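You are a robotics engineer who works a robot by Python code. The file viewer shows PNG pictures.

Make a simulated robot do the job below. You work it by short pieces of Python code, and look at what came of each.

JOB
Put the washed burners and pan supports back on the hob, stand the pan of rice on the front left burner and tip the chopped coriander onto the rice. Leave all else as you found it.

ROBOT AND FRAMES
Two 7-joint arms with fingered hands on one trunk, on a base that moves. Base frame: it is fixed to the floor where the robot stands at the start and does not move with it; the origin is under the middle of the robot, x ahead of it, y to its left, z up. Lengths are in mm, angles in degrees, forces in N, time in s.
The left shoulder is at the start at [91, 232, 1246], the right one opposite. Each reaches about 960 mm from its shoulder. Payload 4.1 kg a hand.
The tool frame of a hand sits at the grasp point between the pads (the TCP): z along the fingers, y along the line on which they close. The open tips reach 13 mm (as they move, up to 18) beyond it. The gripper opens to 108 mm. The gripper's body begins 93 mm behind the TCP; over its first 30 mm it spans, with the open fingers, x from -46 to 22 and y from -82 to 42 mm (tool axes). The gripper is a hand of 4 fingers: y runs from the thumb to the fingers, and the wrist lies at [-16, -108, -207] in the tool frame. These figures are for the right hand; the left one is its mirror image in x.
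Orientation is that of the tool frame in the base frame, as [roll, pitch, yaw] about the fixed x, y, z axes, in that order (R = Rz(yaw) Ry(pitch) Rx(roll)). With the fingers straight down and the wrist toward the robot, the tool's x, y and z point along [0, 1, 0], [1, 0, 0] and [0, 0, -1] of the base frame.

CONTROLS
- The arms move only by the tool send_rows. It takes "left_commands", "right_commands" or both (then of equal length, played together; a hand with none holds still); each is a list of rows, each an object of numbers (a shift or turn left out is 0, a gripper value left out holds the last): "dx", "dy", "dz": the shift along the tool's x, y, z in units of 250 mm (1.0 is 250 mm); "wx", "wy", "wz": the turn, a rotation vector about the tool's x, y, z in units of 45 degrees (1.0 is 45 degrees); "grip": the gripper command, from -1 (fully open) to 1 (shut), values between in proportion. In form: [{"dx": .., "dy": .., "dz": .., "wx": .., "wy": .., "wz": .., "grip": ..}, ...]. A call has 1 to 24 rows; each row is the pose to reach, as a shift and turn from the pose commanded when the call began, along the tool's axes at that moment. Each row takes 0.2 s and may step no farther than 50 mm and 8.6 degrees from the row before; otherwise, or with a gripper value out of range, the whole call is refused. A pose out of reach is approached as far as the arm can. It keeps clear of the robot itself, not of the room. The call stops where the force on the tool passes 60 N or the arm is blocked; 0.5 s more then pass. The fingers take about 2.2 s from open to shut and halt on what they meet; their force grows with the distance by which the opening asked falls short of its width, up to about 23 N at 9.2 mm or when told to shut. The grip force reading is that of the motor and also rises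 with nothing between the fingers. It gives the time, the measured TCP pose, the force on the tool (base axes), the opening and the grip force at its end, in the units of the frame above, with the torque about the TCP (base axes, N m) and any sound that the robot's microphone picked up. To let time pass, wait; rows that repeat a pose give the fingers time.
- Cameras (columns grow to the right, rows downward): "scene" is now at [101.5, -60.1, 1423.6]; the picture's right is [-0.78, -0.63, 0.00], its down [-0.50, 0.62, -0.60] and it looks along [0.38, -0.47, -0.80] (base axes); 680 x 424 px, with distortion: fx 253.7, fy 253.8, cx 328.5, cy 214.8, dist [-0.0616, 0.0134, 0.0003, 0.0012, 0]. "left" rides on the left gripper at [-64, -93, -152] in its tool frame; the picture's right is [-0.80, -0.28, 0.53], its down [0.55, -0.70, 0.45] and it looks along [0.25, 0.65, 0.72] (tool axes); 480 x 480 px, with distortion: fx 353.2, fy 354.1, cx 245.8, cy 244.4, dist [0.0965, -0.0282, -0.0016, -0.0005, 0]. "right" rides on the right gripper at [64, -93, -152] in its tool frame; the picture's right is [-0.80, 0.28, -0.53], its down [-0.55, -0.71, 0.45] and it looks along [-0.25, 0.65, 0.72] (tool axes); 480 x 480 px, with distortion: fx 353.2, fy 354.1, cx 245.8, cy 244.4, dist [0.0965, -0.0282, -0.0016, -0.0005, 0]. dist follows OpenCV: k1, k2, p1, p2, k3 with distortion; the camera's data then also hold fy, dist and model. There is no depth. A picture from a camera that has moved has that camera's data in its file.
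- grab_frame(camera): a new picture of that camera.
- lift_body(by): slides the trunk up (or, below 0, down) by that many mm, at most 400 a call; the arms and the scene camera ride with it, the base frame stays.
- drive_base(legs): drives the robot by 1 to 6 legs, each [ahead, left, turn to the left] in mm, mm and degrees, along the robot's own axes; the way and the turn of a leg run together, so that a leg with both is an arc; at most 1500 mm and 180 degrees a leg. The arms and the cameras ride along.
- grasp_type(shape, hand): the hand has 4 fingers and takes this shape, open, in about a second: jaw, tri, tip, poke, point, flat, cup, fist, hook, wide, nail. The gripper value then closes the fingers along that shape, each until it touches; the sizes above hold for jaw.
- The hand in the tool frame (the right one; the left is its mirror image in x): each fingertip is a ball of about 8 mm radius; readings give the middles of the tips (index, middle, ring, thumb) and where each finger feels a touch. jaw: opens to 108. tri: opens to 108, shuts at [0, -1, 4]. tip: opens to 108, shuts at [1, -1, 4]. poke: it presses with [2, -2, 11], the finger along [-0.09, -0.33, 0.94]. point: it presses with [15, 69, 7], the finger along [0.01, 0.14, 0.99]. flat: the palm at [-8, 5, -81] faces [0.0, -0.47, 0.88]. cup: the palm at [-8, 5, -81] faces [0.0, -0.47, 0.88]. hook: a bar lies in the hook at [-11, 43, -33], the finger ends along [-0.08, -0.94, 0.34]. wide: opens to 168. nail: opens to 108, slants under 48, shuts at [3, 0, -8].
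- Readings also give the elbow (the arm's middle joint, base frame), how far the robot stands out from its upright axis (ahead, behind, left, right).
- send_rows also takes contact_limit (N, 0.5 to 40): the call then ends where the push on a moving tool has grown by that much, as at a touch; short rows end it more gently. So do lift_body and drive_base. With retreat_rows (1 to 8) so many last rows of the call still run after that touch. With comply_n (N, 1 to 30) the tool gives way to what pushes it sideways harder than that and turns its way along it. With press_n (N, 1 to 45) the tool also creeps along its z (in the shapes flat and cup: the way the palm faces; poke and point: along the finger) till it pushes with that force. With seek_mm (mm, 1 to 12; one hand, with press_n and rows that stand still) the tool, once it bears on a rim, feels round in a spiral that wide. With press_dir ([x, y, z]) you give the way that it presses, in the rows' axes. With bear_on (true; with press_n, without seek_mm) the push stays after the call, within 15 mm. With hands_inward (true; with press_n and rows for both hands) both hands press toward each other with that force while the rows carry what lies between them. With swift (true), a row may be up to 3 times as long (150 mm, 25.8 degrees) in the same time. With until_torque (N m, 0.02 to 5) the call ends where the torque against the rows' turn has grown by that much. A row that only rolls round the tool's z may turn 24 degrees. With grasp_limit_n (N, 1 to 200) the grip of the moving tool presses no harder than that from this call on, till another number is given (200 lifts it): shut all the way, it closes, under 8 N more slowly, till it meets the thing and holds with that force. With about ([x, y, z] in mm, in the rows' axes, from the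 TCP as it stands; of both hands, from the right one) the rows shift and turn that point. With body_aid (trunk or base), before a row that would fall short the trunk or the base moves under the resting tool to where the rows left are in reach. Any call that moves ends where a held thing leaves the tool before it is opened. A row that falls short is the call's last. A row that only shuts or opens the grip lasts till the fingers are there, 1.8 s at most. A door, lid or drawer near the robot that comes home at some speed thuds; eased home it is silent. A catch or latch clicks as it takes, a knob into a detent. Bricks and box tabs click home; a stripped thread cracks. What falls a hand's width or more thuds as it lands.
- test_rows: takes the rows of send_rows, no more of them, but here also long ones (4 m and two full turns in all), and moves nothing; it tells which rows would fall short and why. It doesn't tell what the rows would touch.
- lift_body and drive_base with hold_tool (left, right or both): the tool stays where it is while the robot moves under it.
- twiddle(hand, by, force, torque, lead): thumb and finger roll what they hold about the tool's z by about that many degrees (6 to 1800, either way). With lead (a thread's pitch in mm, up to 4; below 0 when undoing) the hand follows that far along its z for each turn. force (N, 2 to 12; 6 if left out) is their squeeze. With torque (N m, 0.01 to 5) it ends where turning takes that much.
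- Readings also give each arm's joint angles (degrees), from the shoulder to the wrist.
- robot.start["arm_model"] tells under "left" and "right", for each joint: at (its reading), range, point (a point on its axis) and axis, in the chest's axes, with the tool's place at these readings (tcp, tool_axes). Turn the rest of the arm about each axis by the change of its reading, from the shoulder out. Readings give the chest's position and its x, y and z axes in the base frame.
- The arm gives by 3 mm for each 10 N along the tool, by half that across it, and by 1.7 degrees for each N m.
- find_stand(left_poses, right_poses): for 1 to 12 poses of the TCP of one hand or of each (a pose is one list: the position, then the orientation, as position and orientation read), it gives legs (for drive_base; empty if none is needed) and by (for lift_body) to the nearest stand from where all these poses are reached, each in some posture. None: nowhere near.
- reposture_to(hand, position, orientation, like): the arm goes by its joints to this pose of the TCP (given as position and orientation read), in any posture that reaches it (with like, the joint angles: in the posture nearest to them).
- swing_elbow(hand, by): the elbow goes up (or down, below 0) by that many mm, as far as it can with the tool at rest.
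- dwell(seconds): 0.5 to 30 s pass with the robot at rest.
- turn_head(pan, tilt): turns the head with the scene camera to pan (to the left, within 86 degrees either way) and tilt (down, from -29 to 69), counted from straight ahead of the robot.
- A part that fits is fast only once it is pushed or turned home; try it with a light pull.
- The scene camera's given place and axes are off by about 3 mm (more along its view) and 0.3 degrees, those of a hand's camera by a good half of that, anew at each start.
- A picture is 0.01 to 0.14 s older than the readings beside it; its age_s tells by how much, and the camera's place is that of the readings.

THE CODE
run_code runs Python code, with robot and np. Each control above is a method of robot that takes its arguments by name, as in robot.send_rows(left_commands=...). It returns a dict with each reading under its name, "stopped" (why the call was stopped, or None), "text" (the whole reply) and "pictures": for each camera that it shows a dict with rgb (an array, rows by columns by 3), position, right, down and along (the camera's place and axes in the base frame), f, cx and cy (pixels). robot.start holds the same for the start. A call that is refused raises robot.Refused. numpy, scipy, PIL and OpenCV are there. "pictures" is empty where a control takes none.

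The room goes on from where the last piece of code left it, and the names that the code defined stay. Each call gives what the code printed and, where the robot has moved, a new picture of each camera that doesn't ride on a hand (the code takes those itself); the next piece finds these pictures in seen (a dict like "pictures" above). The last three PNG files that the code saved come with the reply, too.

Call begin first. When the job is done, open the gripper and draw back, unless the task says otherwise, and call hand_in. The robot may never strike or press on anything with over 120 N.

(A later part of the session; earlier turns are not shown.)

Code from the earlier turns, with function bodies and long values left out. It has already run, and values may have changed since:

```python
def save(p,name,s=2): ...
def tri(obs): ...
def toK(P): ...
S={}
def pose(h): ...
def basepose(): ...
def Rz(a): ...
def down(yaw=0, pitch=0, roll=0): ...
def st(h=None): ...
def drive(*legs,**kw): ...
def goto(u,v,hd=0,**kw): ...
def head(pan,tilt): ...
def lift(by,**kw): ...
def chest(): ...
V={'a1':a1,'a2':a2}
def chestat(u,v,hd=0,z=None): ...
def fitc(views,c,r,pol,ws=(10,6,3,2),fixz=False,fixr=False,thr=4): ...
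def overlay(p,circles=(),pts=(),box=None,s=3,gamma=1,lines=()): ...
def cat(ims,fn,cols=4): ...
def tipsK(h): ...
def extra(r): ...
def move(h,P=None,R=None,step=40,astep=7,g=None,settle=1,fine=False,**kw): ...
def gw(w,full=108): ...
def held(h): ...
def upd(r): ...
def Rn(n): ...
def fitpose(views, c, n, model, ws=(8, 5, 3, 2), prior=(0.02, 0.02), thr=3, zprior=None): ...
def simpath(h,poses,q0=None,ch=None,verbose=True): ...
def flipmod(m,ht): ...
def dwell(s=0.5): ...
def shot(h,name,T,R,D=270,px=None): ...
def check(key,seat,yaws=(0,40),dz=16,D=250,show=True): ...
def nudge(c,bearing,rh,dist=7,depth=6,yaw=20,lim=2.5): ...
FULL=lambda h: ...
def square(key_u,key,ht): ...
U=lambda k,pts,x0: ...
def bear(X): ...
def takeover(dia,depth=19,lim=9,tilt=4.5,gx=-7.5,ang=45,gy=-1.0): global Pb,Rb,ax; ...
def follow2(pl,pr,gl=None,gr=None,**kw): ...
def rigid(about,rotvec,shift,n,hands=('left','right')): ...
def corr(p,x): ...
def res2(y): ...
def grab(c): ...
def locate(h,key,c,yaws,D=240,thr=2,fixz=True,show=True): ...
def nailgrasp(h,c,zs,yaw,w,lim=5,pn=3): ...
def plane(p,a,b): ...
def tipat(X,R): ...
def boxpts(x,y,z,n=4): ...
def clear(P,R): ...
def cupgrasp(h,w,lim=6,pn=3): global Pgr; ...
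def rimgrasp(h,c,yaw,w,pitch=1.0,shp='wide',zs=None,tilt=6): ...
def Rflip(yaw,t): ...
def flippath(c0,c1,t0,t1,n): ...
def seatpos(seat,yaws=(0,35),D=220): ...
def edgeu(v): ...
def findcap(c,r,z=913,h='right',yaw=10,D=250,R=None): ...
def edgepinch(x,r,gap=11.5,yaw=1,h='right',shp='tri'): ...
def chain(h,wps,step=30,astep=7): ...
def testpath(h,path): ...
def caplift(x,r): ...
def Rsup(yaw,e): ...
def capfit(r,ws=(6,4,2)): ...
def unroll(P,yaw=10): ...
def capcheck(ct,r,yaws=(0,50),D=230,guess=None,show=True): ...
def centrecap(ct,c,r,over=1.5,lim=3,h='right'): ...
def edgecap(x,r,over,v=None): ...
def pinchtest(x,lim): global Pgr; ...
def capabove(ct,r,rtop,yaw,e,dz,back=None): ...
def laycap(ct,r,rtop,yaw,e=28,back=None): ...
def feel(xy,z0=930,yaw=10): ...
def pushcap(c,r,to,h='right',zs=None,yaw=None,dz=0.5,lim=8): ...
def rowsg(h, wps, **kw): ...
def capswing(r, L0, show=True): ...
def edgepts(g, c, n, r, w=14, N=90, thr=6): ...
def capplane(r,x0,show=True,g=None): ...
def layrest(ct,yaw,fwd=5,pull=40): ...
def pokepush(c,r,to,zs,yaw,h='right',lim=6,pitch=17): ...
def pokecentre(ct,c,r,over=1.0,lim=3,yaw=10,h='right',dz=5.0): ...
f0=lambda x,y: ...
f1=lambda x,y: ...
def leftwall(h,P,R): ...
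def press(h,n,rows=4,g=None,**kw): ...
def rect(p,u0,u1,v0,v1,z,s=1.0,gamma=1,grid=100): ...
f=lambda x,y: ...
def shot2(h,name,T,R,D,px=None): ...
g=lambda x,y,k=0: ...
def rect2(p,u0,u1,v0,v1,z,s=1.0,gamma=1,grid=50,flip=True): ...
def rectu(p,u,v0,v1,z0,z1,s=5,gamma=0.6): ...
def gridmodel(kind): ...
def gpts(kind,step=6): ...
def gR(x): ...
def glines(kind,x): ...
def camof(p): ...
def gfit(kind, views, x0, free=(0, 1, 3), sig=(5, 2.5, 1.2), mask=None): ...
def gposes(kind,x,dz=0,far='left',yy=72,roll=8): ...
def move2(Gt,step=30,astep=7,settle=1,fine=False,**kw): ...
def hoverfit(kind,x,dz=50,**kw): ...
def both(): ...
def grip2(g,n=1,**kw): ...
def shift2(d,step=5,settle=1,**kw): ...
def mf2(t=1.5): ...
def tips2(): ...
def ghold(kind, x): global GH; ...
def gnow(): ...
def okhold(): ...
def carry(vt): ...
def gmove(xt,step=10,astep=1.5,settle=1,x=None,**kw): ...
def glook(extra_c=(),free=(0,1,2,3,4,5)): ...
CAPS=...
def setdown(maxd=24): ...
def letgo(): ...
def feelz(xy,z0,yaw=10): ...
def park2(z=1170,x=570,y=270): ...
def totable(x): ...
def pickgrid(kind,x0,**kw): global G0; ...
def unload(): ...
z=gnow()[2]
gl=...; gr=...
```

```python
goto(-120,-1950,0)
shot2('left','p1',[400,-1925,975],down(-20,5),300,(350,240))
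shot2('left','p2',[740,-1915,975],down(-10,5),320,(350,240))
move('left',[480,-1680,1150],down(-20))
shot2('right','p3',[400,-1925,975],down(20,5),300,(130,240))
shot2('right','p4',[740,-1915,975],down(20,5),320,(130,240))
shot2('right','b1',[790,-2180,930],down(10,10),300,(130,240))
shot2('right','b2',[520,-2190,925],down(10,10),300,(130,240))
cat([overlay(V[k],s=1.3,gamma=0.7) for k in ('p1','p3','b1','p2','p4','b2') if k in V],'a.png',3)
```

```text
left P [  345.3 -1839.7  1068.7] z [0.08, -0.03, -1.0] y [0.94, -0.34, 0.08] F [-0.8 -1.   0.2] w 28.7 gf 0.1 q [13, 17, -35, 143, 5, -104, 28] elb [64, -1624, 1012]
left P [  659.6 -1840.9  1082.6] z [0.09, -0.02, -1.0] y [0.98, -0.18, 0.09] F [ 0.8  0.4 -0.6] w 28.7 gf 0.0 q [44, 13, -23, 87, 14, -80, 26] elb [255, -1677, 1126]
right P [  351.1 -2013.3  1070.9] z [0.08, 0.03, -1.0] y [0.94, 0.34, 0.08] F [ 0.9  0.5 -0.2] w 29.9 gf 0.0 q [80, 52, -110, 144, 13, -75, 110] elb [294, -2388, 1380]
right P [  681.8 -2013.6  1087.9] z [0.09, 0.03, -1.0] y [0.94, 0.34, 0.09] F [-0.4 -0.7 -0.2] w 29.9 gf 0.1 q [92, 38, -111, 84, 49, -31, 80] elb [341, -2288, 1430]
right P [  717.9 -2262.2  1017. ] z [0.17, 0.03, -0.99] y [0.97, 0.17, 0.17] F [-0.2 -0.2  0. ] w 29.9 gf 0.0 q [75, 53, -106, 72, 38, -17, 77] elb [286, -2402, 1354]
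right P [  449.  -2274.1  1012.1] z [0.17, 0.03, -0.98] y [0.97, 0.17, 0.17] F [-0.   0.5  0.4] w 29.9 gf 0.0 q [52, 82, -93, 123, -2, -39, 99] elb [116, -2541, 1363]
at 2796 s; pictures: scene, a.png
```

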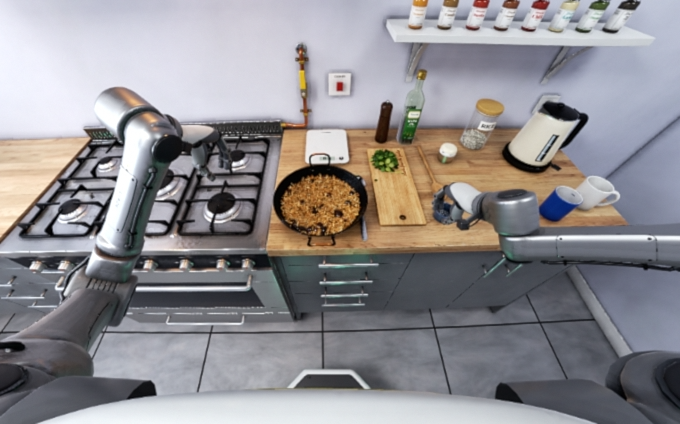

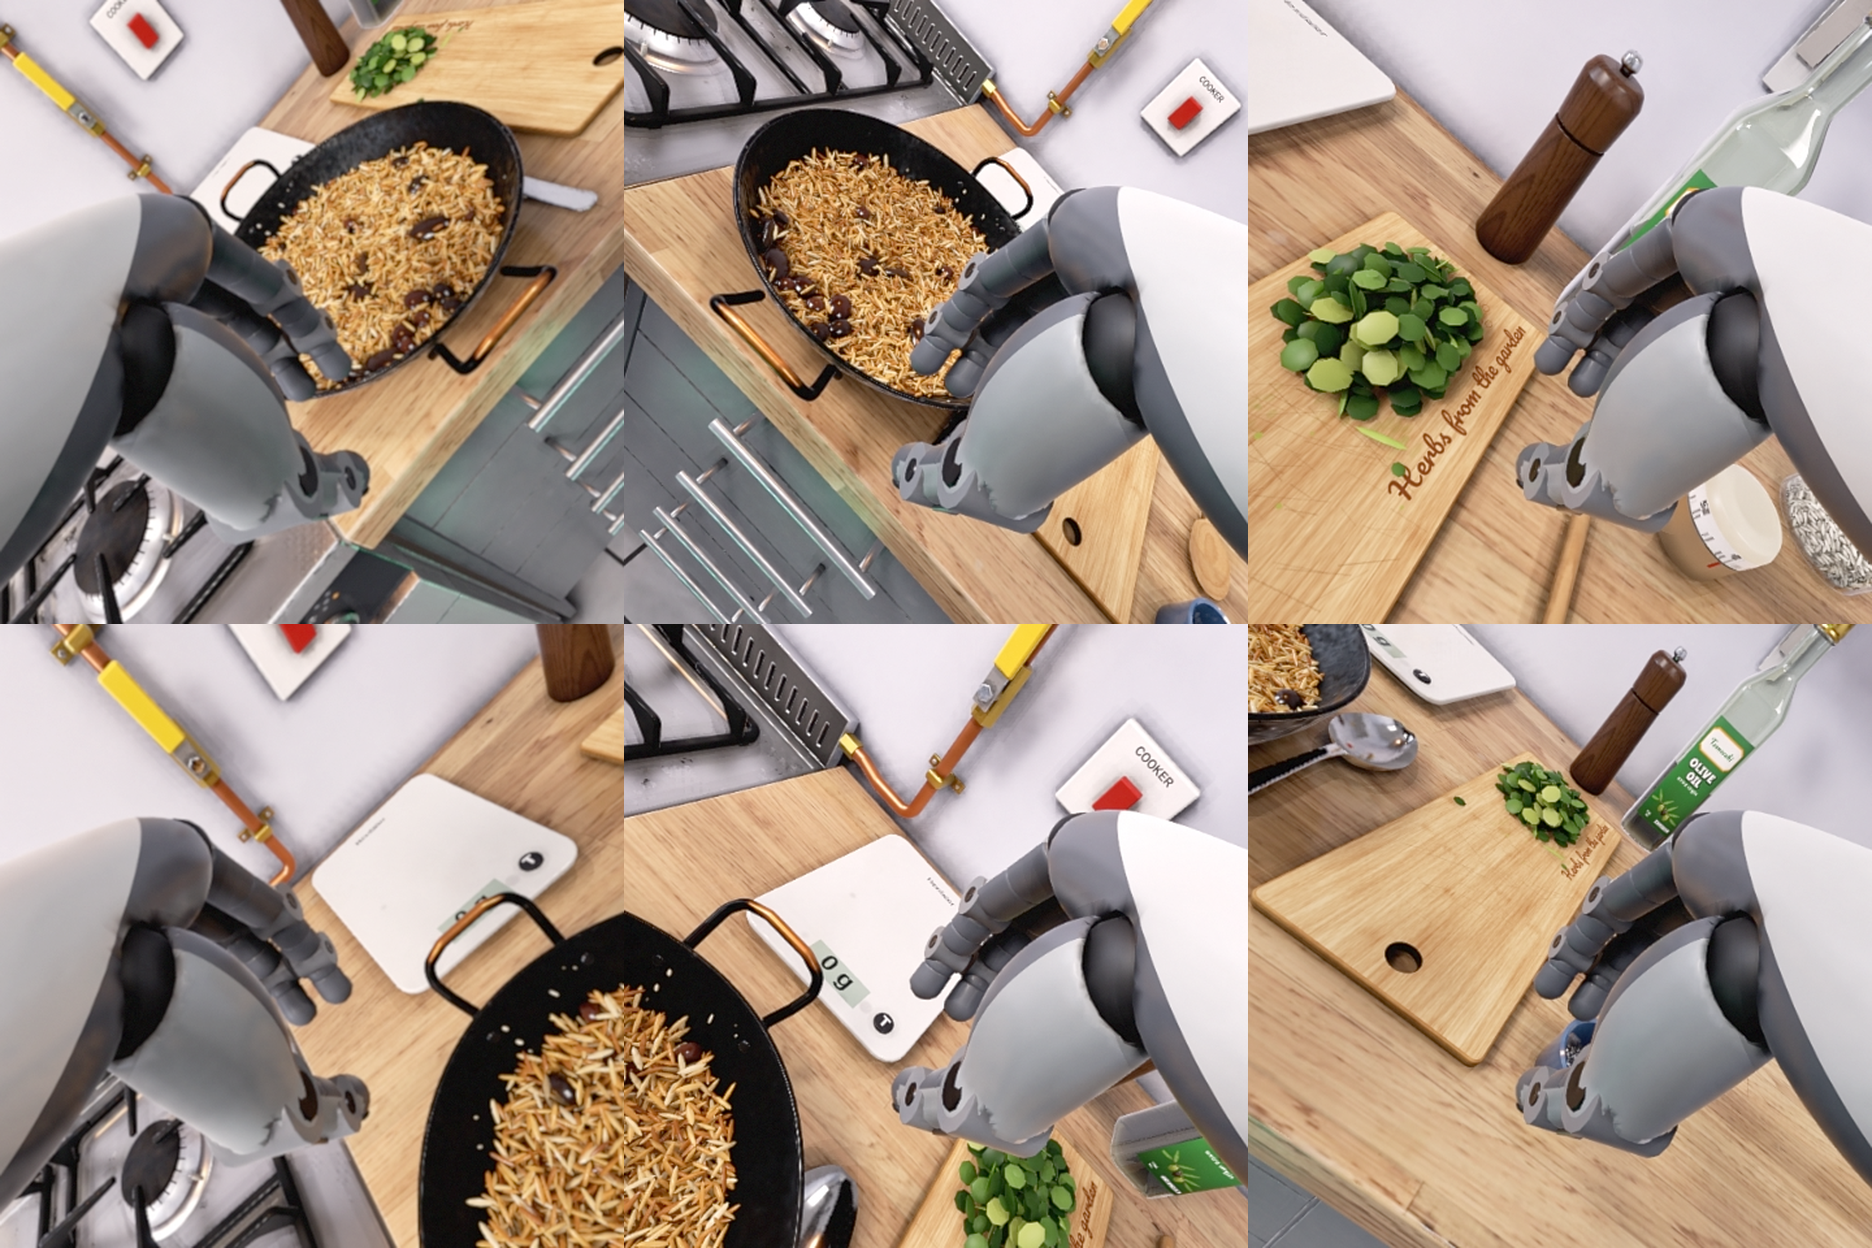

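```python
g=lambda x,y:((x%624)/1.3-0.1,(y%624)/1.3-0.1)
p1,p2,p3,p4,b1,b2=[V[k] for k in ('p1','p2','p3','p4','b1','b2')]
print('near bar right',tri([(p1,*g(549,274)),(p3,*g(808,393))]))
print('near bar left',tri([(p1,*g(465,367)),(p3,*g(716,303))]))
print('near root right',tri([(p1,*g(503,270)),(p3,*g(834,370))]))
print('near root left',tri([(p1,*g(434,347)),(p3,*g(762,295))]))
print('far root right',tri([(p2,*g(561,941)),(p4,*g(766,1023))]))
print('far root left',tri([(p2,*g(480,1014)),(p4,*g(689,946))]))
print('far bar right',tri([(p2,*g(502,898)),(p4,*g(815,970))]))
print('far bar left',tri([(p2,*g(433,960)),(p4,*g(752,905))]))
xp,e,n_=fitc([p1,p3,p2,p4],[570,-1920,962],153,1,(14,8,4,2),thr=5); print('rim',xp,e,n_)
sc=V['pan1']
print('board near left',tri([(b2,*g(1252,897)),(sc,357,243.5)]),'near right',tri([(b2,*g(1480,1050)),(p1,*g(575,128))]))
print('far left',tri([(b1,*g(1392,211)),(b2,*g(1530,752))]),'far right',tri([(b1,*g(1553,320)),(b2,*g(1621,822))]))
print('hole',tri([(b2,*g(1403,957)),(p3,*g(1072,531))]))
cat([overlay(V[k],s=1.0,gamma=0.7,circles=[xp]) for k in ('p1','p3','p2','p4')],'a.png',4)
```

```text
near bar right (array([  364.2, -1968.1,   988.5]), [0.3, 0.3])
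near bar left (array([  360.7, -1900.7,   990.3]), [1.1, 1.1])
near root right (array([  396.3, -1965.3,   975. ]), [0.6, 0.6])
near root left (array([  395.1, -1902.2,   974.9]), [1.1, 1.1])
far root right (array([  692.2, -1954.8,   976.6]), [0.3, 0.3])
far root left (array([  689.1, -1894.5,   976.3]), [0.6, 0.6])
far bar right (array([  724.9, -1949.3,   998.2]), [0.1, 0.1])
far bar left (array([  724.4, -1895.7,   996. ]), [0.1, 0.1])
rim [  540.7 -1928.7   982.7   147.5] 0.61 101
board near left (array([  483. , -2115.7,   910.9]), [1.0, 1.0]) near right (array([  639.7, -2289.3,   724.5]), [6.9, 6.9])
far left (array([  857.4, -2113.1,   919.3]), [0.2, 0.2]) far right (array([  872.1, -2250.1,   927.1]), [2.9, 2.9])
hole (array([  505.3, -2192.9,   919.8]), [0.0, 0.0])
at 2796 s; pictures: a.png
```

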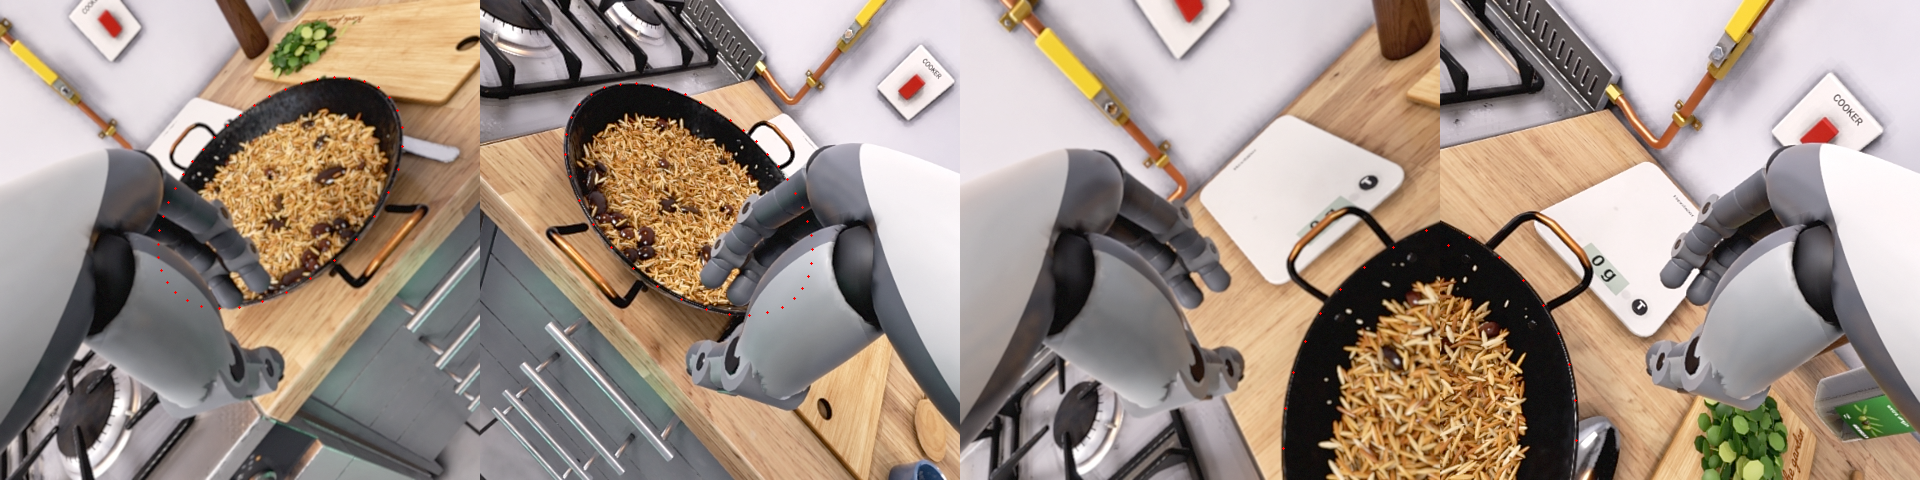

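```python
move('right',[430,-2150,1120],down(10,0)); st()
r=upd(robot.swing_elbow(hand='left',by=150)); extra(r); st('left')
bars={'right':np.array([361.5,-1934.4,993.5]),'left':np.array([724.7,-1922.5,994.5])}
pyaw=1.9
def pposes(dz=0,pit={'left':10,'right':-5}):
    out={}
    for h in ('left','right'):
        R=down(pyaw,pit[h]); out[h]=(bars[h]+[0,0,dz]-R@np.array([0,0,-10.5]),R)
    return out
for ub,vb,zc in ((-130,-1930,1340),(-150,-1930,1320),(-130,-1900,1320)):
    print(ub,vb,zc)
    for h in ('left','right'):
        simpath(h,[pposes(60)[h],pposes(0)[h]],ch=chestat(ub,vb,0,zc))
```

```text
left P [  479.9 -1679.2  1150.1] z [-0.0, 0.0, -1.0] y [0.94, -0.34, -0.0] F [ 0.   0.  -0.5] w 28.7 gf 0.2 q [29, 35, -7, 126, 42, -104, 20] elb [171, -1517, 1113]
right P [  429.6 -2148.7  1120.2] z [-0.0, -0.0, -1.0] y [0.99, 0.17, -0.0] F [ 0.5 -0.2 -0.4] w 29.9 gf 0.0 q [78, 74, -96, 139, 35, -63, 91] elb [203, -2490, 1422]
base [ -118.7 -1951.9    -0.1] chest z 1369.1 out [663.0, 289.0, 514.0, 616.0] t 2798.2
left P [  479.5 -1678.8  1150.2] z [-0.0, 0.0, -1.0] y [0.94, -0.34, -0.0] F [-0.1  1.1  1.2] w 28.7 gf 0.0 q [36, 65, -33, 128, 54, -75, 42] elb [144, -1391, 1264]
-130 -1930 1340
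   left min margin 21 bad 0 [67, 15, -61, 58, 23, -63, 66] elb [320, -1696, 1213]
   left min margin 35 bad 0 [65, 12, -64, 51, 21, -56, 68] elb [310, -1710, 1190]
   right min margin 4 bad 0 [77, 38, -92, 134, 40, -91, 114] elb [321, -2288, 1308]
   right min margin 13 bad 0 [71, 35, -96, 129, 32, -88, 114] elb [312, -2287, 1260]
-150 -1930 1320
   left min margin 21 bad 0 [71, 13, -61, 52, 27, -61, 63] elb [307, -1712, 1214]
   left min margin 33 bad 0 [68, 10, -64, 45, 24, -54, 65] elb [297, -1728, 1190]
   right min margin 5 bad 0 [80, 39, -91, 132, 44, -88, 112] elb [303, -2290, 1310]
   right min margin 14 bad 0 [74, 37, -95, 128, 36, -86, 112] elb [297, -2288, 1263]
-130 -1900 1320
   left min margin 21 bad 0 [71, 12, -63, 56, 25, -64, 67] elb [326, -1689, 1211]
   left min margin 32 bad 0 [68, 9, -66, 49, 23, -57, 69] elb [315, -1703, 1186]
   right min margin 4 bad 0 [79, 44, -92, 138, 42, -89, 113] elb [311, -2289, 1311]
   right min margin 8 bad 0 [72, 41, -95, 133, 33, -88, 113] elb [305, -2288, 1261]
at 2800 s; pictures: scene
```

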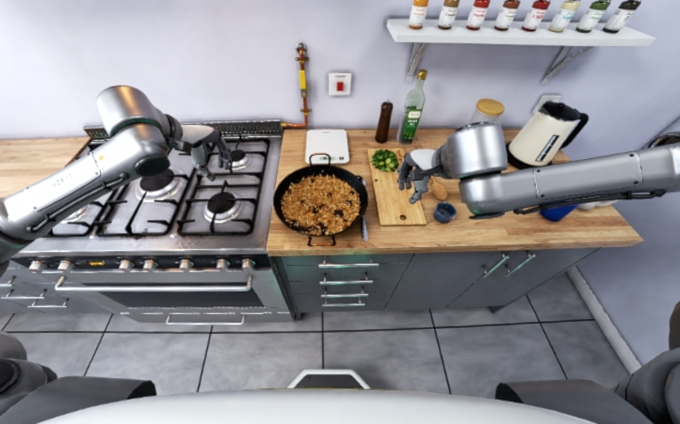

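```python
r=upd(robot.swing_elbow(hand='right',by=-130)); extra(r)
goto(-140,-2005,0); lift(1300-chest()[0][2]); st()
for h in ('left','right'): simpath(h,[pposes(60)[h],pposes(0)[h]]); print(testpath(h,chain(h,[pposes(60)[h],pposes(0)[h]])))
grip2(gw(22),3)
Gt=pposes(50); move('left',Gt['left'][0]+[-60,40,30],Gt['left'][1]); move2(Gt,fine=True); dwell(0.6); st()
gl,gr=grab('left'),grab('right')
def barline(h): return [[bars[h]+Rz(pyaw)@np.array([0,s*28,0]) for s in (-1,1)]]
cat([overlay(gl,s=2,box=(100,170,400,470),lines=barline('left'),gamma=0.7),overlay(gr,s=2,box=(90,170,390,470),lines=barline('right'),gamma=0.7)],'a.png')
```

```text
left P [  457.7 -1730.3  1078.2] z [-0.0, -0.0, -1.0] y [0.94, -0.34, 0.0] F [0.1 0.2 1. ] w 28.7 gf 0.1 q [36, 66, -33, 128, 54, -74, 42] elb [128, -1447, 1193]
right P [  408.6 -2201.4  1049.8] z [-0.0, -0.0, -1.0] y [0.99, 0.17, -0.0] F [1.  0.5 0.6] w 29.9 gf 0.0 q [50, 66, -61, 139, 38, -78, 74] elb [164, -2548, 1231]
base [ -136.8 -2004.2    -0.1] chest z 1298.7 out [663.0, 289.0, 638.0, 612.0] t 2804.0
   left min margin 22 bad 0 [67, 24, -57, 66, 28, -65, 60] elb [310, -1712, 1187]
   left min margin 44 bad 0 [63, 21, -59, 61, 24, -59, 62] elb [301, -1722, 1160]
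True
   right min margin 5 bad 0 [79, 27, -83, 126, 48, -97, 112] elb [327, -2292, 1264]
   right min margin 20 bad 0 [78, 26, -92, 123, 42, -91, 115] elb [325, -2288, 1248]
True
left P [  727.3 -1924.2  1034.4] z [0.17, 0.0, -0.99] y [0.98, 0.03, 0.17] F [ 0.6 -0.1 -0.1] w 21.1 gf 0.0 q [64, 22, -52, 67, 24, -66, 57] elb [303, -1719, 1167]
right P [  359.8 -1935.3  1031.8] z [-0.08, 0.0, -1.0] y [1.0, 0.03, -0.08] F [ 0.1  0.2 -0.4] w 21.6 gf 0.1 q [73, 25, -79, 126, 43, -102, 108] elb [318, -2294, 1217]
base [ -136.8 -2004.2    -0.1] chest z 1299.7 out [921.0, 289.0, 371.0, 357.0] t 2813.8
at 2814 s; pictures: scene, a.png
```

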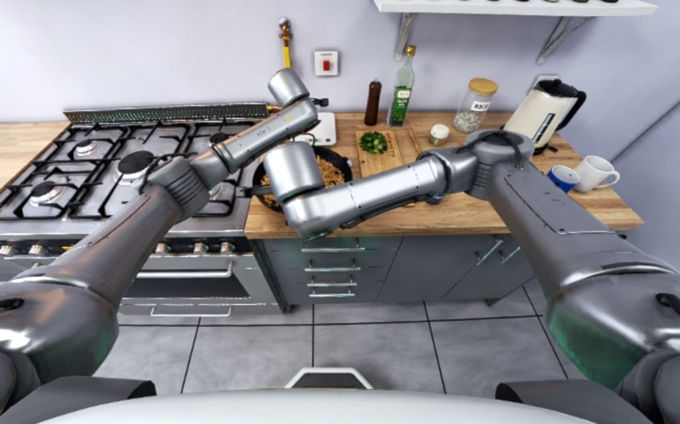

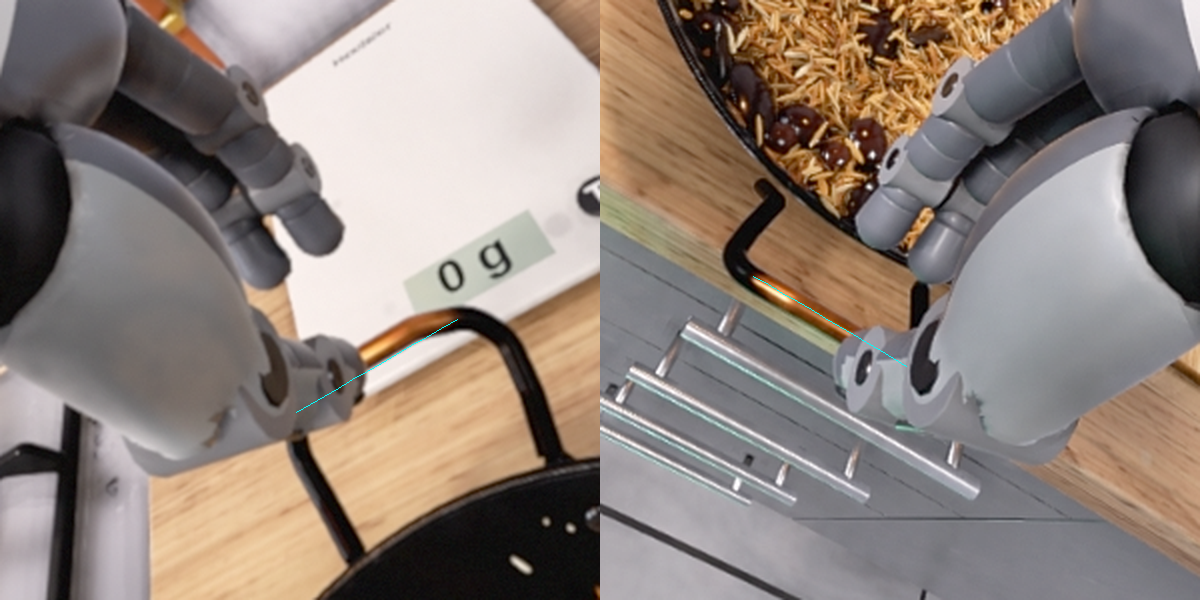

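```python
bars['left']=np.array([727.3,-1922.5,994.5]); bars['right']=np.array([360.3,-1934.4,993.5])
move2(pposes(25),step=10,fine=True)
r=move2(pposes(-1.5),step=4,contact_limit=2.5); both(); dwell(0.5)
cat([overlay(grab('left'),s=2,box=(100,170,400,470),lines=barline('left'),gamma=0.7),overlay(grab('right'),s=2,box=(90,170,390,470),lines=barline('right'),gamma=0.7)],'a.png')
print([ (tipsK(h)[[0,1,3]]-bars[h]).round(1).tolist() for h in ('left','right')])
```

```text
STOPPED: stopped in row 8 (right hand): the force on the tool changed by as much as was asked; the commanded pose now l
left w 21.1 gf 0.0 F [-0.4  0.1  0.3] tipsZ [ 985.4  985.3 1043.5  978.6] touch None
right w 21.6 gf 0.1 F [-1.4 -0.3  1.4] tipsZ [ 979.9  979.7 1044.7  983.3] touch [None, [-7.2, 37.0, 1.6], None, None]
[[[22.0, -6.2, -8.9], [22.4, 13.4, -9.0], [-16.0, 3.1, -15.7]], [[16.8, 9.7, -13.4], [16.9, -9.1, -14.3], [-21.4, -1.5, -10.0]]]
at 2818 s; pictures: scene, a.png
```

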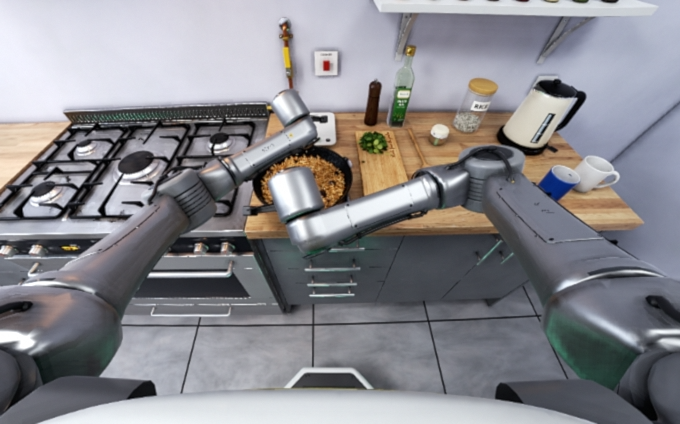

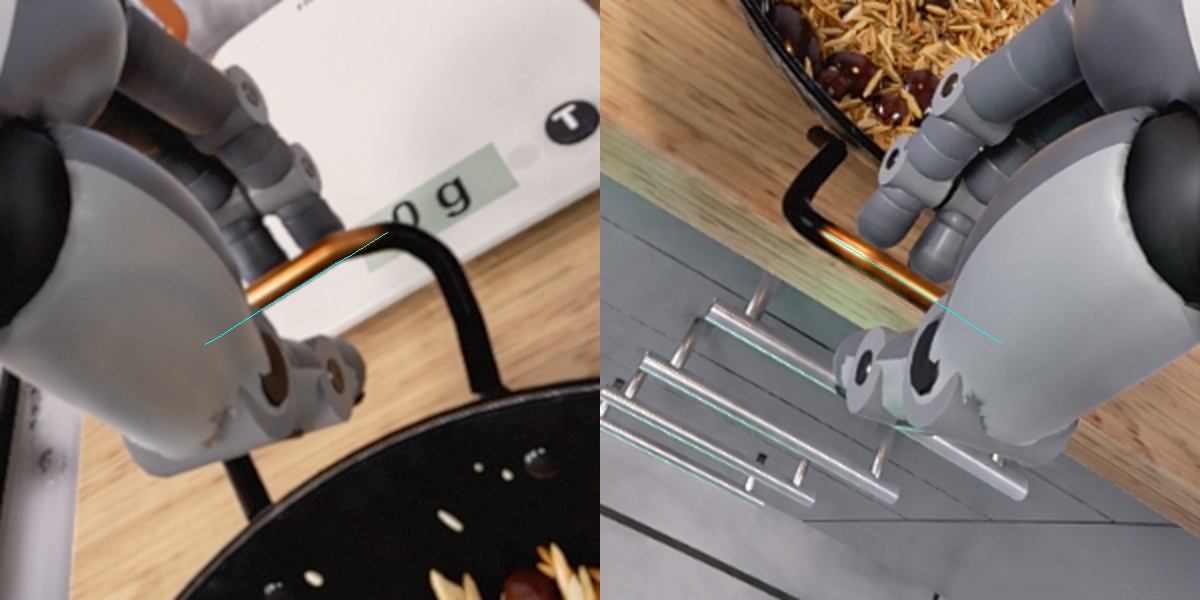

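```python
grip2(gw(12),2)
bars['left'][0]+=2.0
r=move2(pposes(-4),step=1.5,contact_limit=3); both()
grip2(1,2,grasp_limit_n=200); grip2(1,3); both(); tips2()
G0={h:pose(h) for h in ('left','right')}
r=shift2([0,0,16],step=2.5); mf2(); tips2(); mf2(4); tips2()
gl,gr=grab('left'),grab('right')
cat([overlay(gl,s=1.3,gamma=0.7),overlay(gr,s=1.3,gamma=0.7)],'a.png')
```

```text
left w 13.9 gf 0.1 F [0.8 0.9 0.2] tipsZ [ 979.4  979.5 1038.7  975.2] touch None
right w 10.0 gf 0.0 F [-1.5 -0.8  1.5] tipsZ [ 974.   975.3 1039.6  977.5] touch [None, [-7.3, 36.7, -3.2], None, None]
left w 0.0 gf 23.0 F [ 3.4  0.2 -0.2] tipsZ [ 975.2  979.3 1047.9  978.2] touch [[-10.9, 5.3, -17.7], [10.3, 4.4, -14.8], None, None]
right w 0.0 gf 23.0 F [-6.3 -0.5 -1.6] tipsZ [ 972.3  979.1 1048.9  976.2] touch [None, None, None, [3.1, -4.6, -18.9]]
[[[-12.1, 3.6, 5.0], [11.1, -8.1, -1.2], [-2.0, -1.1, 1.1]], [[8.2, 6.1, 5.1], [-9.8, -2.7, -1.0], [1.5, -1.5, 1.8]]]
   off by [6.6 1.7]
mean F [ 6.1 -0.2 -9.2] [-6.1  0.1 -9.4] w 0.0 0.0 [[-10.5, 5.5, -16.2], [11.3, 4.0, -14.1], None, None] [None, [-8.6, -0.7, -5.0], None, None]
[[[-11.3, 5.3, 4.9], [11.1, -8.1, -1.2], [-3.4, 0.2, 1.1]], [[10.0, 4.2, 3.7], [-10.4, -3.3, -1.5], [1.5, -1.5, 1.8]]]
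mean F [ 5.4 -0.2 -9.2] [-5.4  0.1 -9.3] w 0.0 0.0 [[-10.9, 5.1, -15.7], [10.0, 3.7, -13.6], None, None] [None, [-9.5, 0.5, -5.9], None, None]
[[[-11.1, 5.5, 4.2], [10.8, -6.3, -0.6], [-3.4, 0.2, 1.1]], [[10.0, 4.2, 3.7], [-10.4, -3.3, -1.5], [2.5, -2.1, 1.5]]]
at 2832 s; pictures: scene, a.png
```

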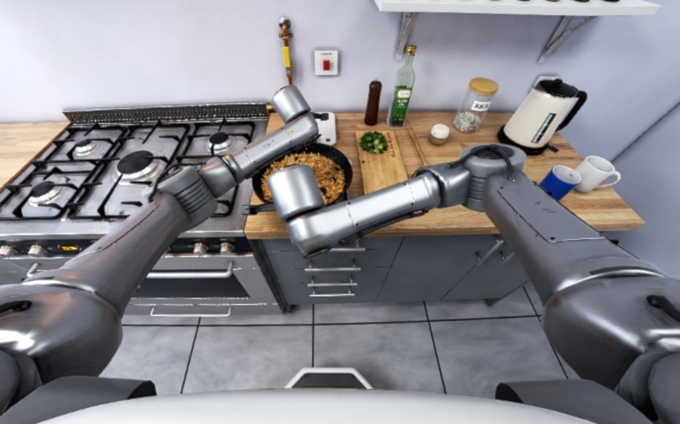

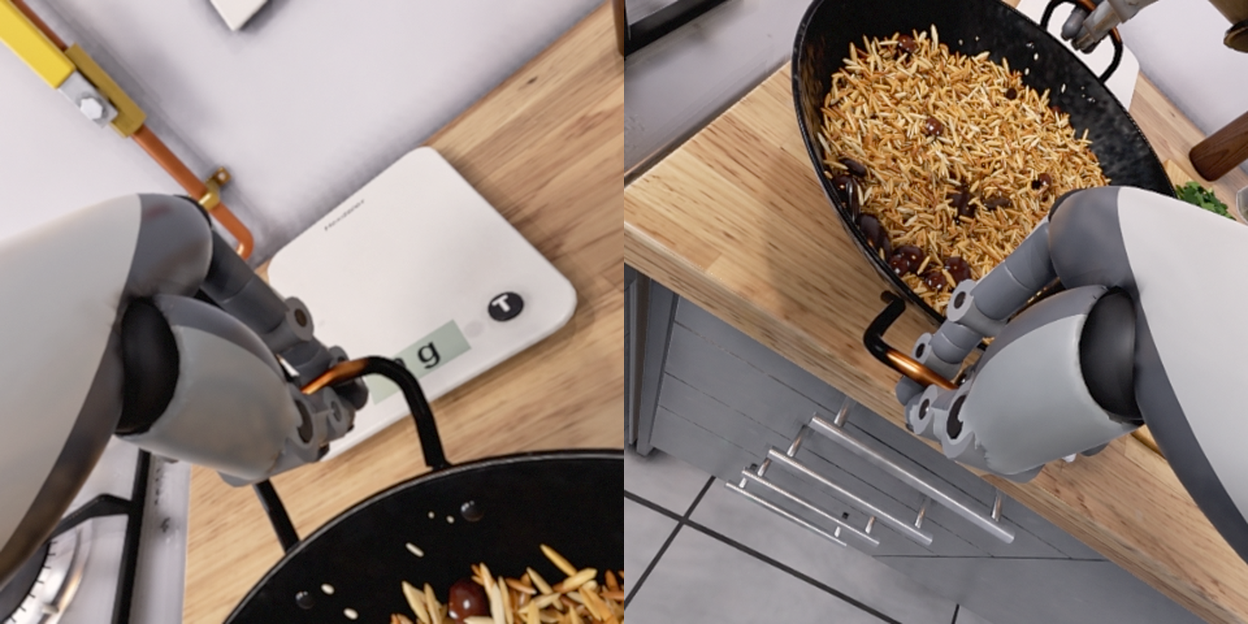

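```python
print([pose(h)[0]-G0[h][0] for h in ('left','right')])
move2({'left':(pose('left')[0]+[2.5,0,2],pose('left')[1]),'right':(pose('right')[0]+[-2.5,0,0],pose('right')[1])},step=1.5); mf2(); tips2()
def panfit(c0,n0=(0,0,1),show=True):
    gl,gr,sc=grab('left'),grab('right'),grab('scene')
    c,n=fitpose([gl,gr],c0,n0,[(0,151.5,1)],ws=(10,6,3,2),thr=5,prior=(0.02,0.02))
    if show: cat([overlay(g_,s=1.3,gamma=0.7,circles=[(*c,151.5,Rn(n))]) for g_ in (gl,gr)],'a.png')
    print('   tilt',np.degrees(np.arccos(n[2])).round(1)); return c,n
print([pose(h)[0]-G0[h][0] for h in ('left','right')])
c,n=panfit([544,-1928.5,977+12])
```

```text
[array([ 2.1,  2.3, 10. ]), array([ 0.7, -0.6, 14.4])]
mean F [ 1.8 -0.  -9.2] [-1.8  0.4 -9. ] w 0.0 0.0 [[-10.9, 4.5, -16.0], [9.3, 4.0, -13.4], None, None] [None, [-10.3, 3.1, -7.0], None, None]
[[[-11.4, 5.0, 4.9], [10.4, -6.5, -0.2], [-1.8, -0.2, 0.5]], [[6.1, 7.9, 4.8], [-10.8, -2.8, 0.7], [1.7, -0.6, 1.9]]]
[array([ 4.3,  1.1, 16.2]), array([-0.8,  0.5, 14. ])]
   fit [  542.5 -1933.    996.6] n [0.004, 0.034, 0.999] med 0.34 in 35 / 46
   tilt 2.0
at 2834 s; pictures: scene, a.png
```

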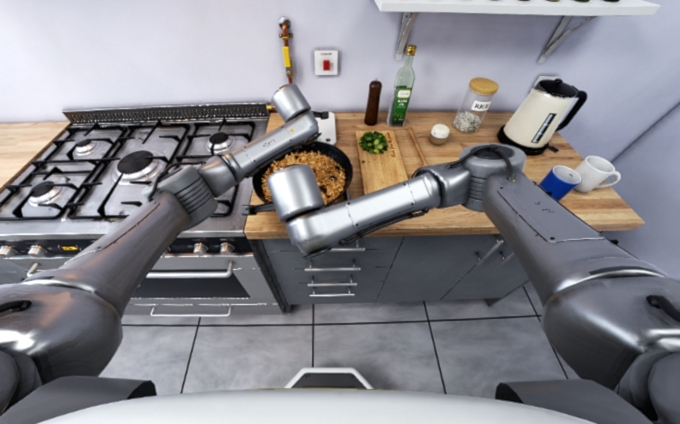

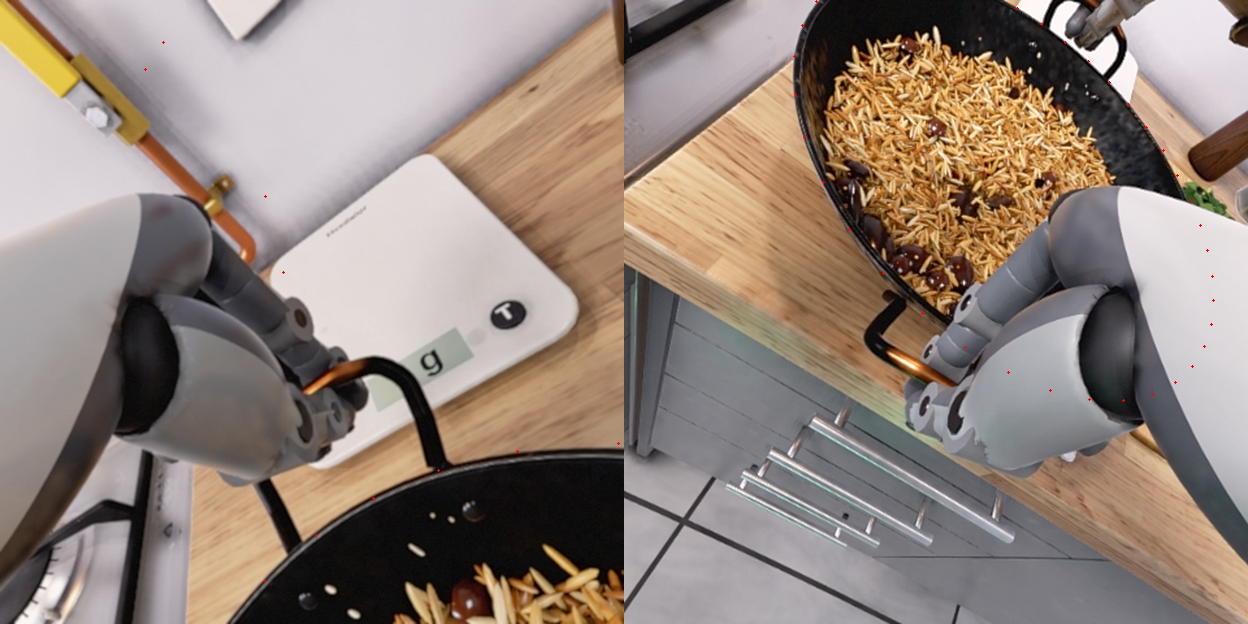

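```python
def okpan():
    F=[toK(S[h+'_contact_force'])[2] for h in ('left','right')]; w=[S[h+'_grip_width'] for h in ('left','right')]
    print('   Fz',np.round(F,1),'w',w,'base',np.round(basepose(),1)); return max(F)<-6 and max(w)<5
mid=lambda:(pose('left')[0]+pose('right')[0])/2
PH=np.array([543.8,-1930.5,994.])-mid(); print(PH)
r=lift(65); ok=okpan() and not r['stopped']
if ok:
    tgt=np.array([558.3,-1028.5]); b=basepose(); d_=tgt-(mid()+PH)[:2]
    r=drive([d_[0],d_[1]/2,0]); ok=okpan() and not r['stopped']
if ok:
    d_=Rz(-basepose()[2])[:2,:2]@(tgt-(mid()+PH)[:2]); r=drive([d_[0],d_[1],0]); ok=okpan(); mf2(); print(mid()+PH)
    c,n=panfit(mid()+PH)
```

```text
[-2.5 -2.5  0.2]
   Fz [-7.9 -8.5] w [0.0, 0.0] base [ -136.9 -2004.2    -0.1]
   Fz [-8.5 -9.5] w [0.0, 0.0] base [ -125.4 -1559.3     0.1]
   Fz [-9.1 -9.7] w [0.0, 0.0] base [ -126.3 -1099.9     0.4]
mean F [ 1.7 -0.1 -9.1] [-1.5  0.2 -9.2] w 0.0 0.0 [[-11.0, 5.7, -15.1], [9.8, 4.1, -12.6], None, None] [[17.0, 6.9, -11.9], [-15.6, 3.8, -9.3], None, [4.0, 0.1, -9.4]]
[  556.5 -1020.1  1061.5]
   fit [  557.7 -1021.4  1059.9] n [-0.005, 0.033, 0.999] med 0.5 in 30 / 46
   tilt 1.9
at 2844 s; pictures: scene, a.png
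```

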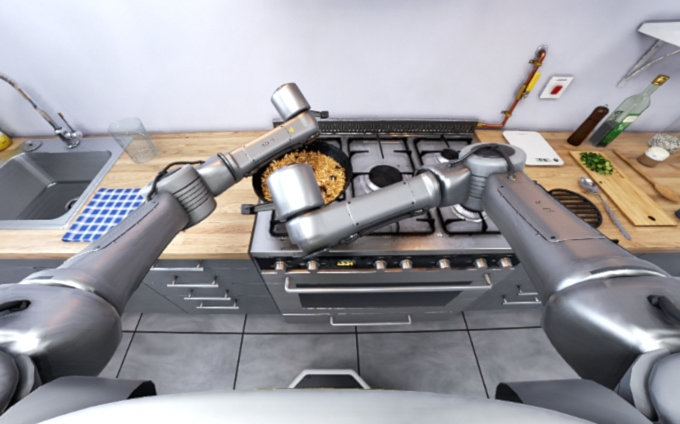

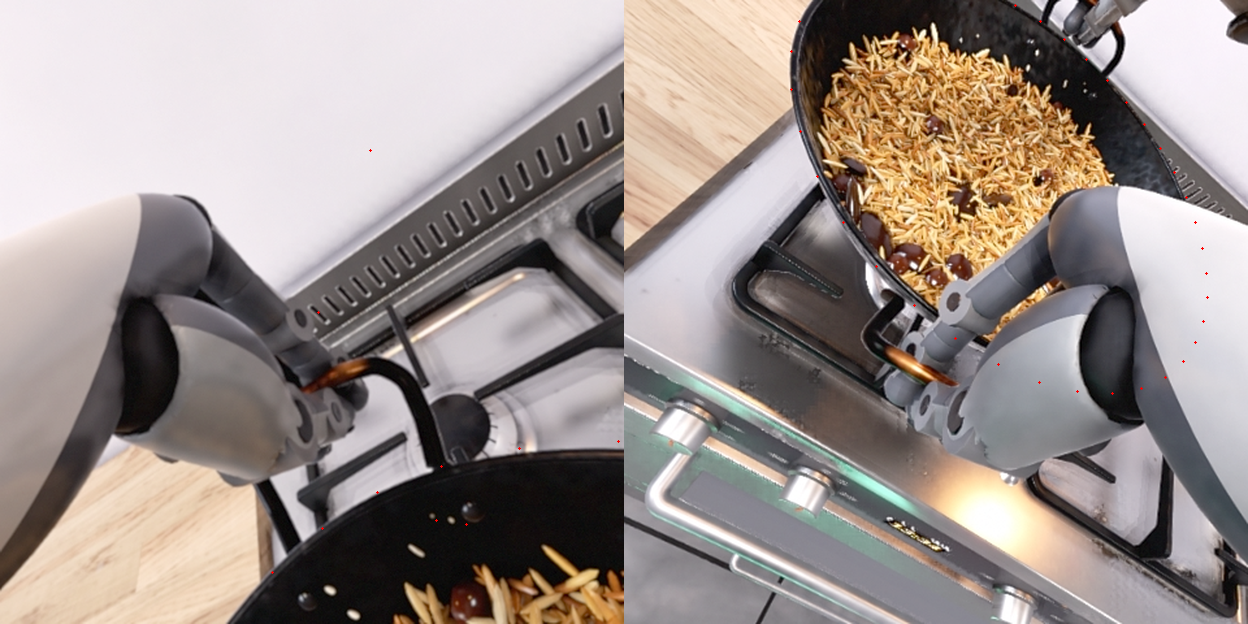

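```python
gl,gr=grab('left'),grab('right'); tips2()
xs=gfit('A',[(gl,'left'),(gr,'right')],[683,-1026,938,1.3,0,0],sig=(2.5,1.2),mask=lambda W:(W[:,0]>800)|((W[:,0]<480)&(W[:,1]>-990)))
tgt=np.array([558.3,-1028.5])+np.clip(xs[:2]-[683.5,-1026],-4,4)*0.7
pc=(mid()+PH)[:2]*0.5+c[:2]*0.5; print(tgt,pc)
shift2([*(tgt-pc),-10],step=4); r=lift(-25); okpan()
r=shift2([0,0,-50],step=2.5,contact_limit=4); both(); print(mid()+PH)
```

```text
[[[-11.4, 5.0, 4.9], [10.4, -6.5, -0.2], [-1.8, -0.3, 1.0]], [[14.5, 3.6, 4.4], [-11.7, -4.2, -1.3], [3.2, 0.7, 1.4]]]
   gfit [685.2, -1027.8, 938.0, 1.2, 0.0, 0.0] score 0.54 n 173
[  559.5 -1029.8] [  557.1 -1020.8]
   Fz [-8.4 -8. ] w [0.0, 0.0] base [ -126.3 -1099.9     0.4]
   STOPPED: stopped in row 12 (left hand): the force on the tool changed by as much as was asked; the commanded pose now l
left w 0.0 gf 22.9 F [ 3.7 -0.5 -9.1] tipsZ [1001.9 1005.  1074.4 1005.1] touch [[-11.6, 5.3, -16.6], [8.6, 4.1, -12.9], None, None]
right w 0.0 gf 23.3 F [-2.9 -0.3 -8.4] tipsZ [ 995.3 1000.8 1071.3  998.9] touch [None, [-14.6, 6.2, -9.5], None, None]
[  558.1 -1029.9  1003.3]
at 2850 s; pictures: scene
```

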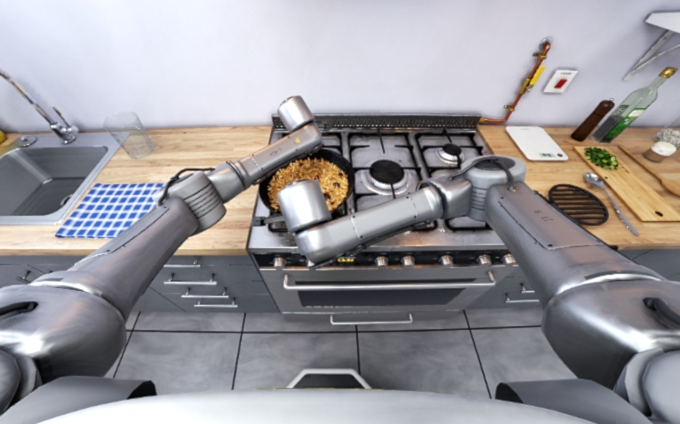

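```python
done=False
for i in range(14):
    shift2([0,0,-1.8],step=1.8); dwell(0.5)
    F=[toK(S[h+'_mean force']) for h in ('left','right')]; print('   z',(mid()+PH)[2].round(1),F)
    if F[0][2]+F[1][2]>-3.5: done=True; break
if done:
    rows=[dict(grip=gw(w)) for w in (3,6,9,12,14,16,16)]
    r=upd(robot.send_rows(left_commands=rows,right_commands=rows)); extra(r); both(); tips2()
    cat([overlay(grab('left'),s=2,box=(100,170,400,470),gamma=0.7),overlay(grab('right'),s=2,box=(90,170,390,470),gamma=0.7)],'a.png')
```

```text
z 1001.6 [array([ 1.6, -0.6, -8.8]), array([-1.7,  0.3, -8.5])]
   z 1000.0 [array([ 1.4, -0.5, -8.6]), array([-1.7,  0.3, -8.9])]
   z 997.9 [array([ 2.7, -0.6, -8.8]), array([-2.8, -0. , -8.5])]
   z 996.1 [array([ 2.2, -0.2, -8.2]), array([-2.4, -0.3, -8. ])]
   z 995.3 [array([ 3.1, -0.3, -7.4]), array([-1.6,  0. , -4.2])]
   z 994.0 [array([ 2.4, -0.2, -6.9]), array([-1.7,  0.3, -2.1])]
   z 992.6 [array([ 3.8, -0.4, -6. ]), array([-0.9, -0.2, -0.7])]
   z 991.2 [array([ 3.7, -0.5, -5.1]), array([-0.2, -0.5, -0.6])]
   z 988.4 [array([ 2.9, -0.4, -3.8]), array([ 0.3, -0. , -0.2])]
   z 987.7 [array([ 3.2, -0.4, -2. ]), array([-0.1,  0.1, -0. ])]
left w 16.2 gf 0.1 F [ 1.4 -0.9  0.4] tipsZ [ 990.9  991.4 1050.1  986.4] touch None
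right w 15.8 gf 0.1 F [-1.   0.1  0.2] tipsZ [ 978.3  978.4 1044.2  982.7] touch None
[[[-10.8, 15.2, 4.1], [9.8, 14.6, 3.5], [-0.6, -16.5, 3.1]], [[9.2, 15.8, 4.3], [-8.7, 15.5, 4.2], [0.2, -15.8, 2.5]]]
at 2869 s; pictures: scene, a.png
```

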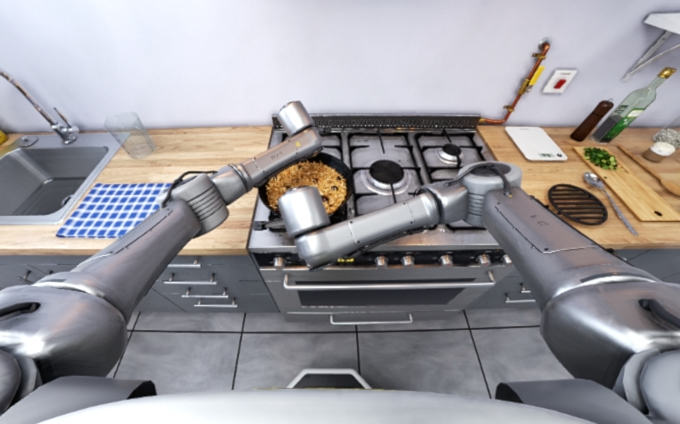

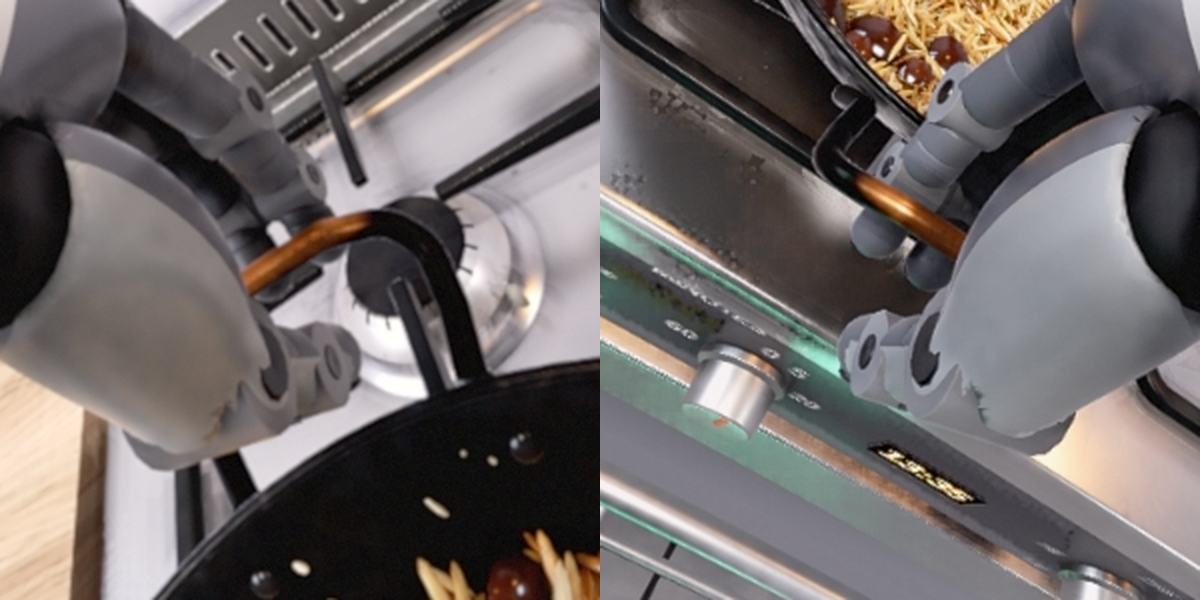

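```python
r=move2({'left':(pose('left')[0]+[0,0,4],pose('left')[1]),'right':(pose('right')[0]+[0,0,12],pose('right')[1])},step=3,contact_limit=2.5); both()
grip2(gw(21),2)
r=shift2([0,0,40],step=4,contact_limit=2.5); both()
if not r['stopped']:
    shift2([0,0,30],step=15); dwell(0.6)
    c,n=panfit([559,-1029,991])
```

```text
off by [6.3 0.2]
left w 16.2 gf 0.1 F [-0.1  0.5  0. ] tipsZ [ 989.   989.5 1048.2  984.5] touch None
right w 15.8 gf 0.1 F [-0.5  0.4  0.2] tipsZ [ 990.4  990.5 1056.3  994.8] touch None
left w 22.0 gf 0.0 F [-0.7  0.2  0.5] tipsZ [1029.  1030.  1087.8 1024.1] touch None
right w 21.2 gf 0.0 F [-0.3 -0.1  0.2] tipsZ [1029.6 1029.6 1095.3 1033.9] touch None
   fit [  561.6 -1030.2   991.4] n [0.003, -0.019, 1.0] med 0.2 in 33 / 41
   tilt 1.1
at 2876 s; pictures: scene, a.png
```

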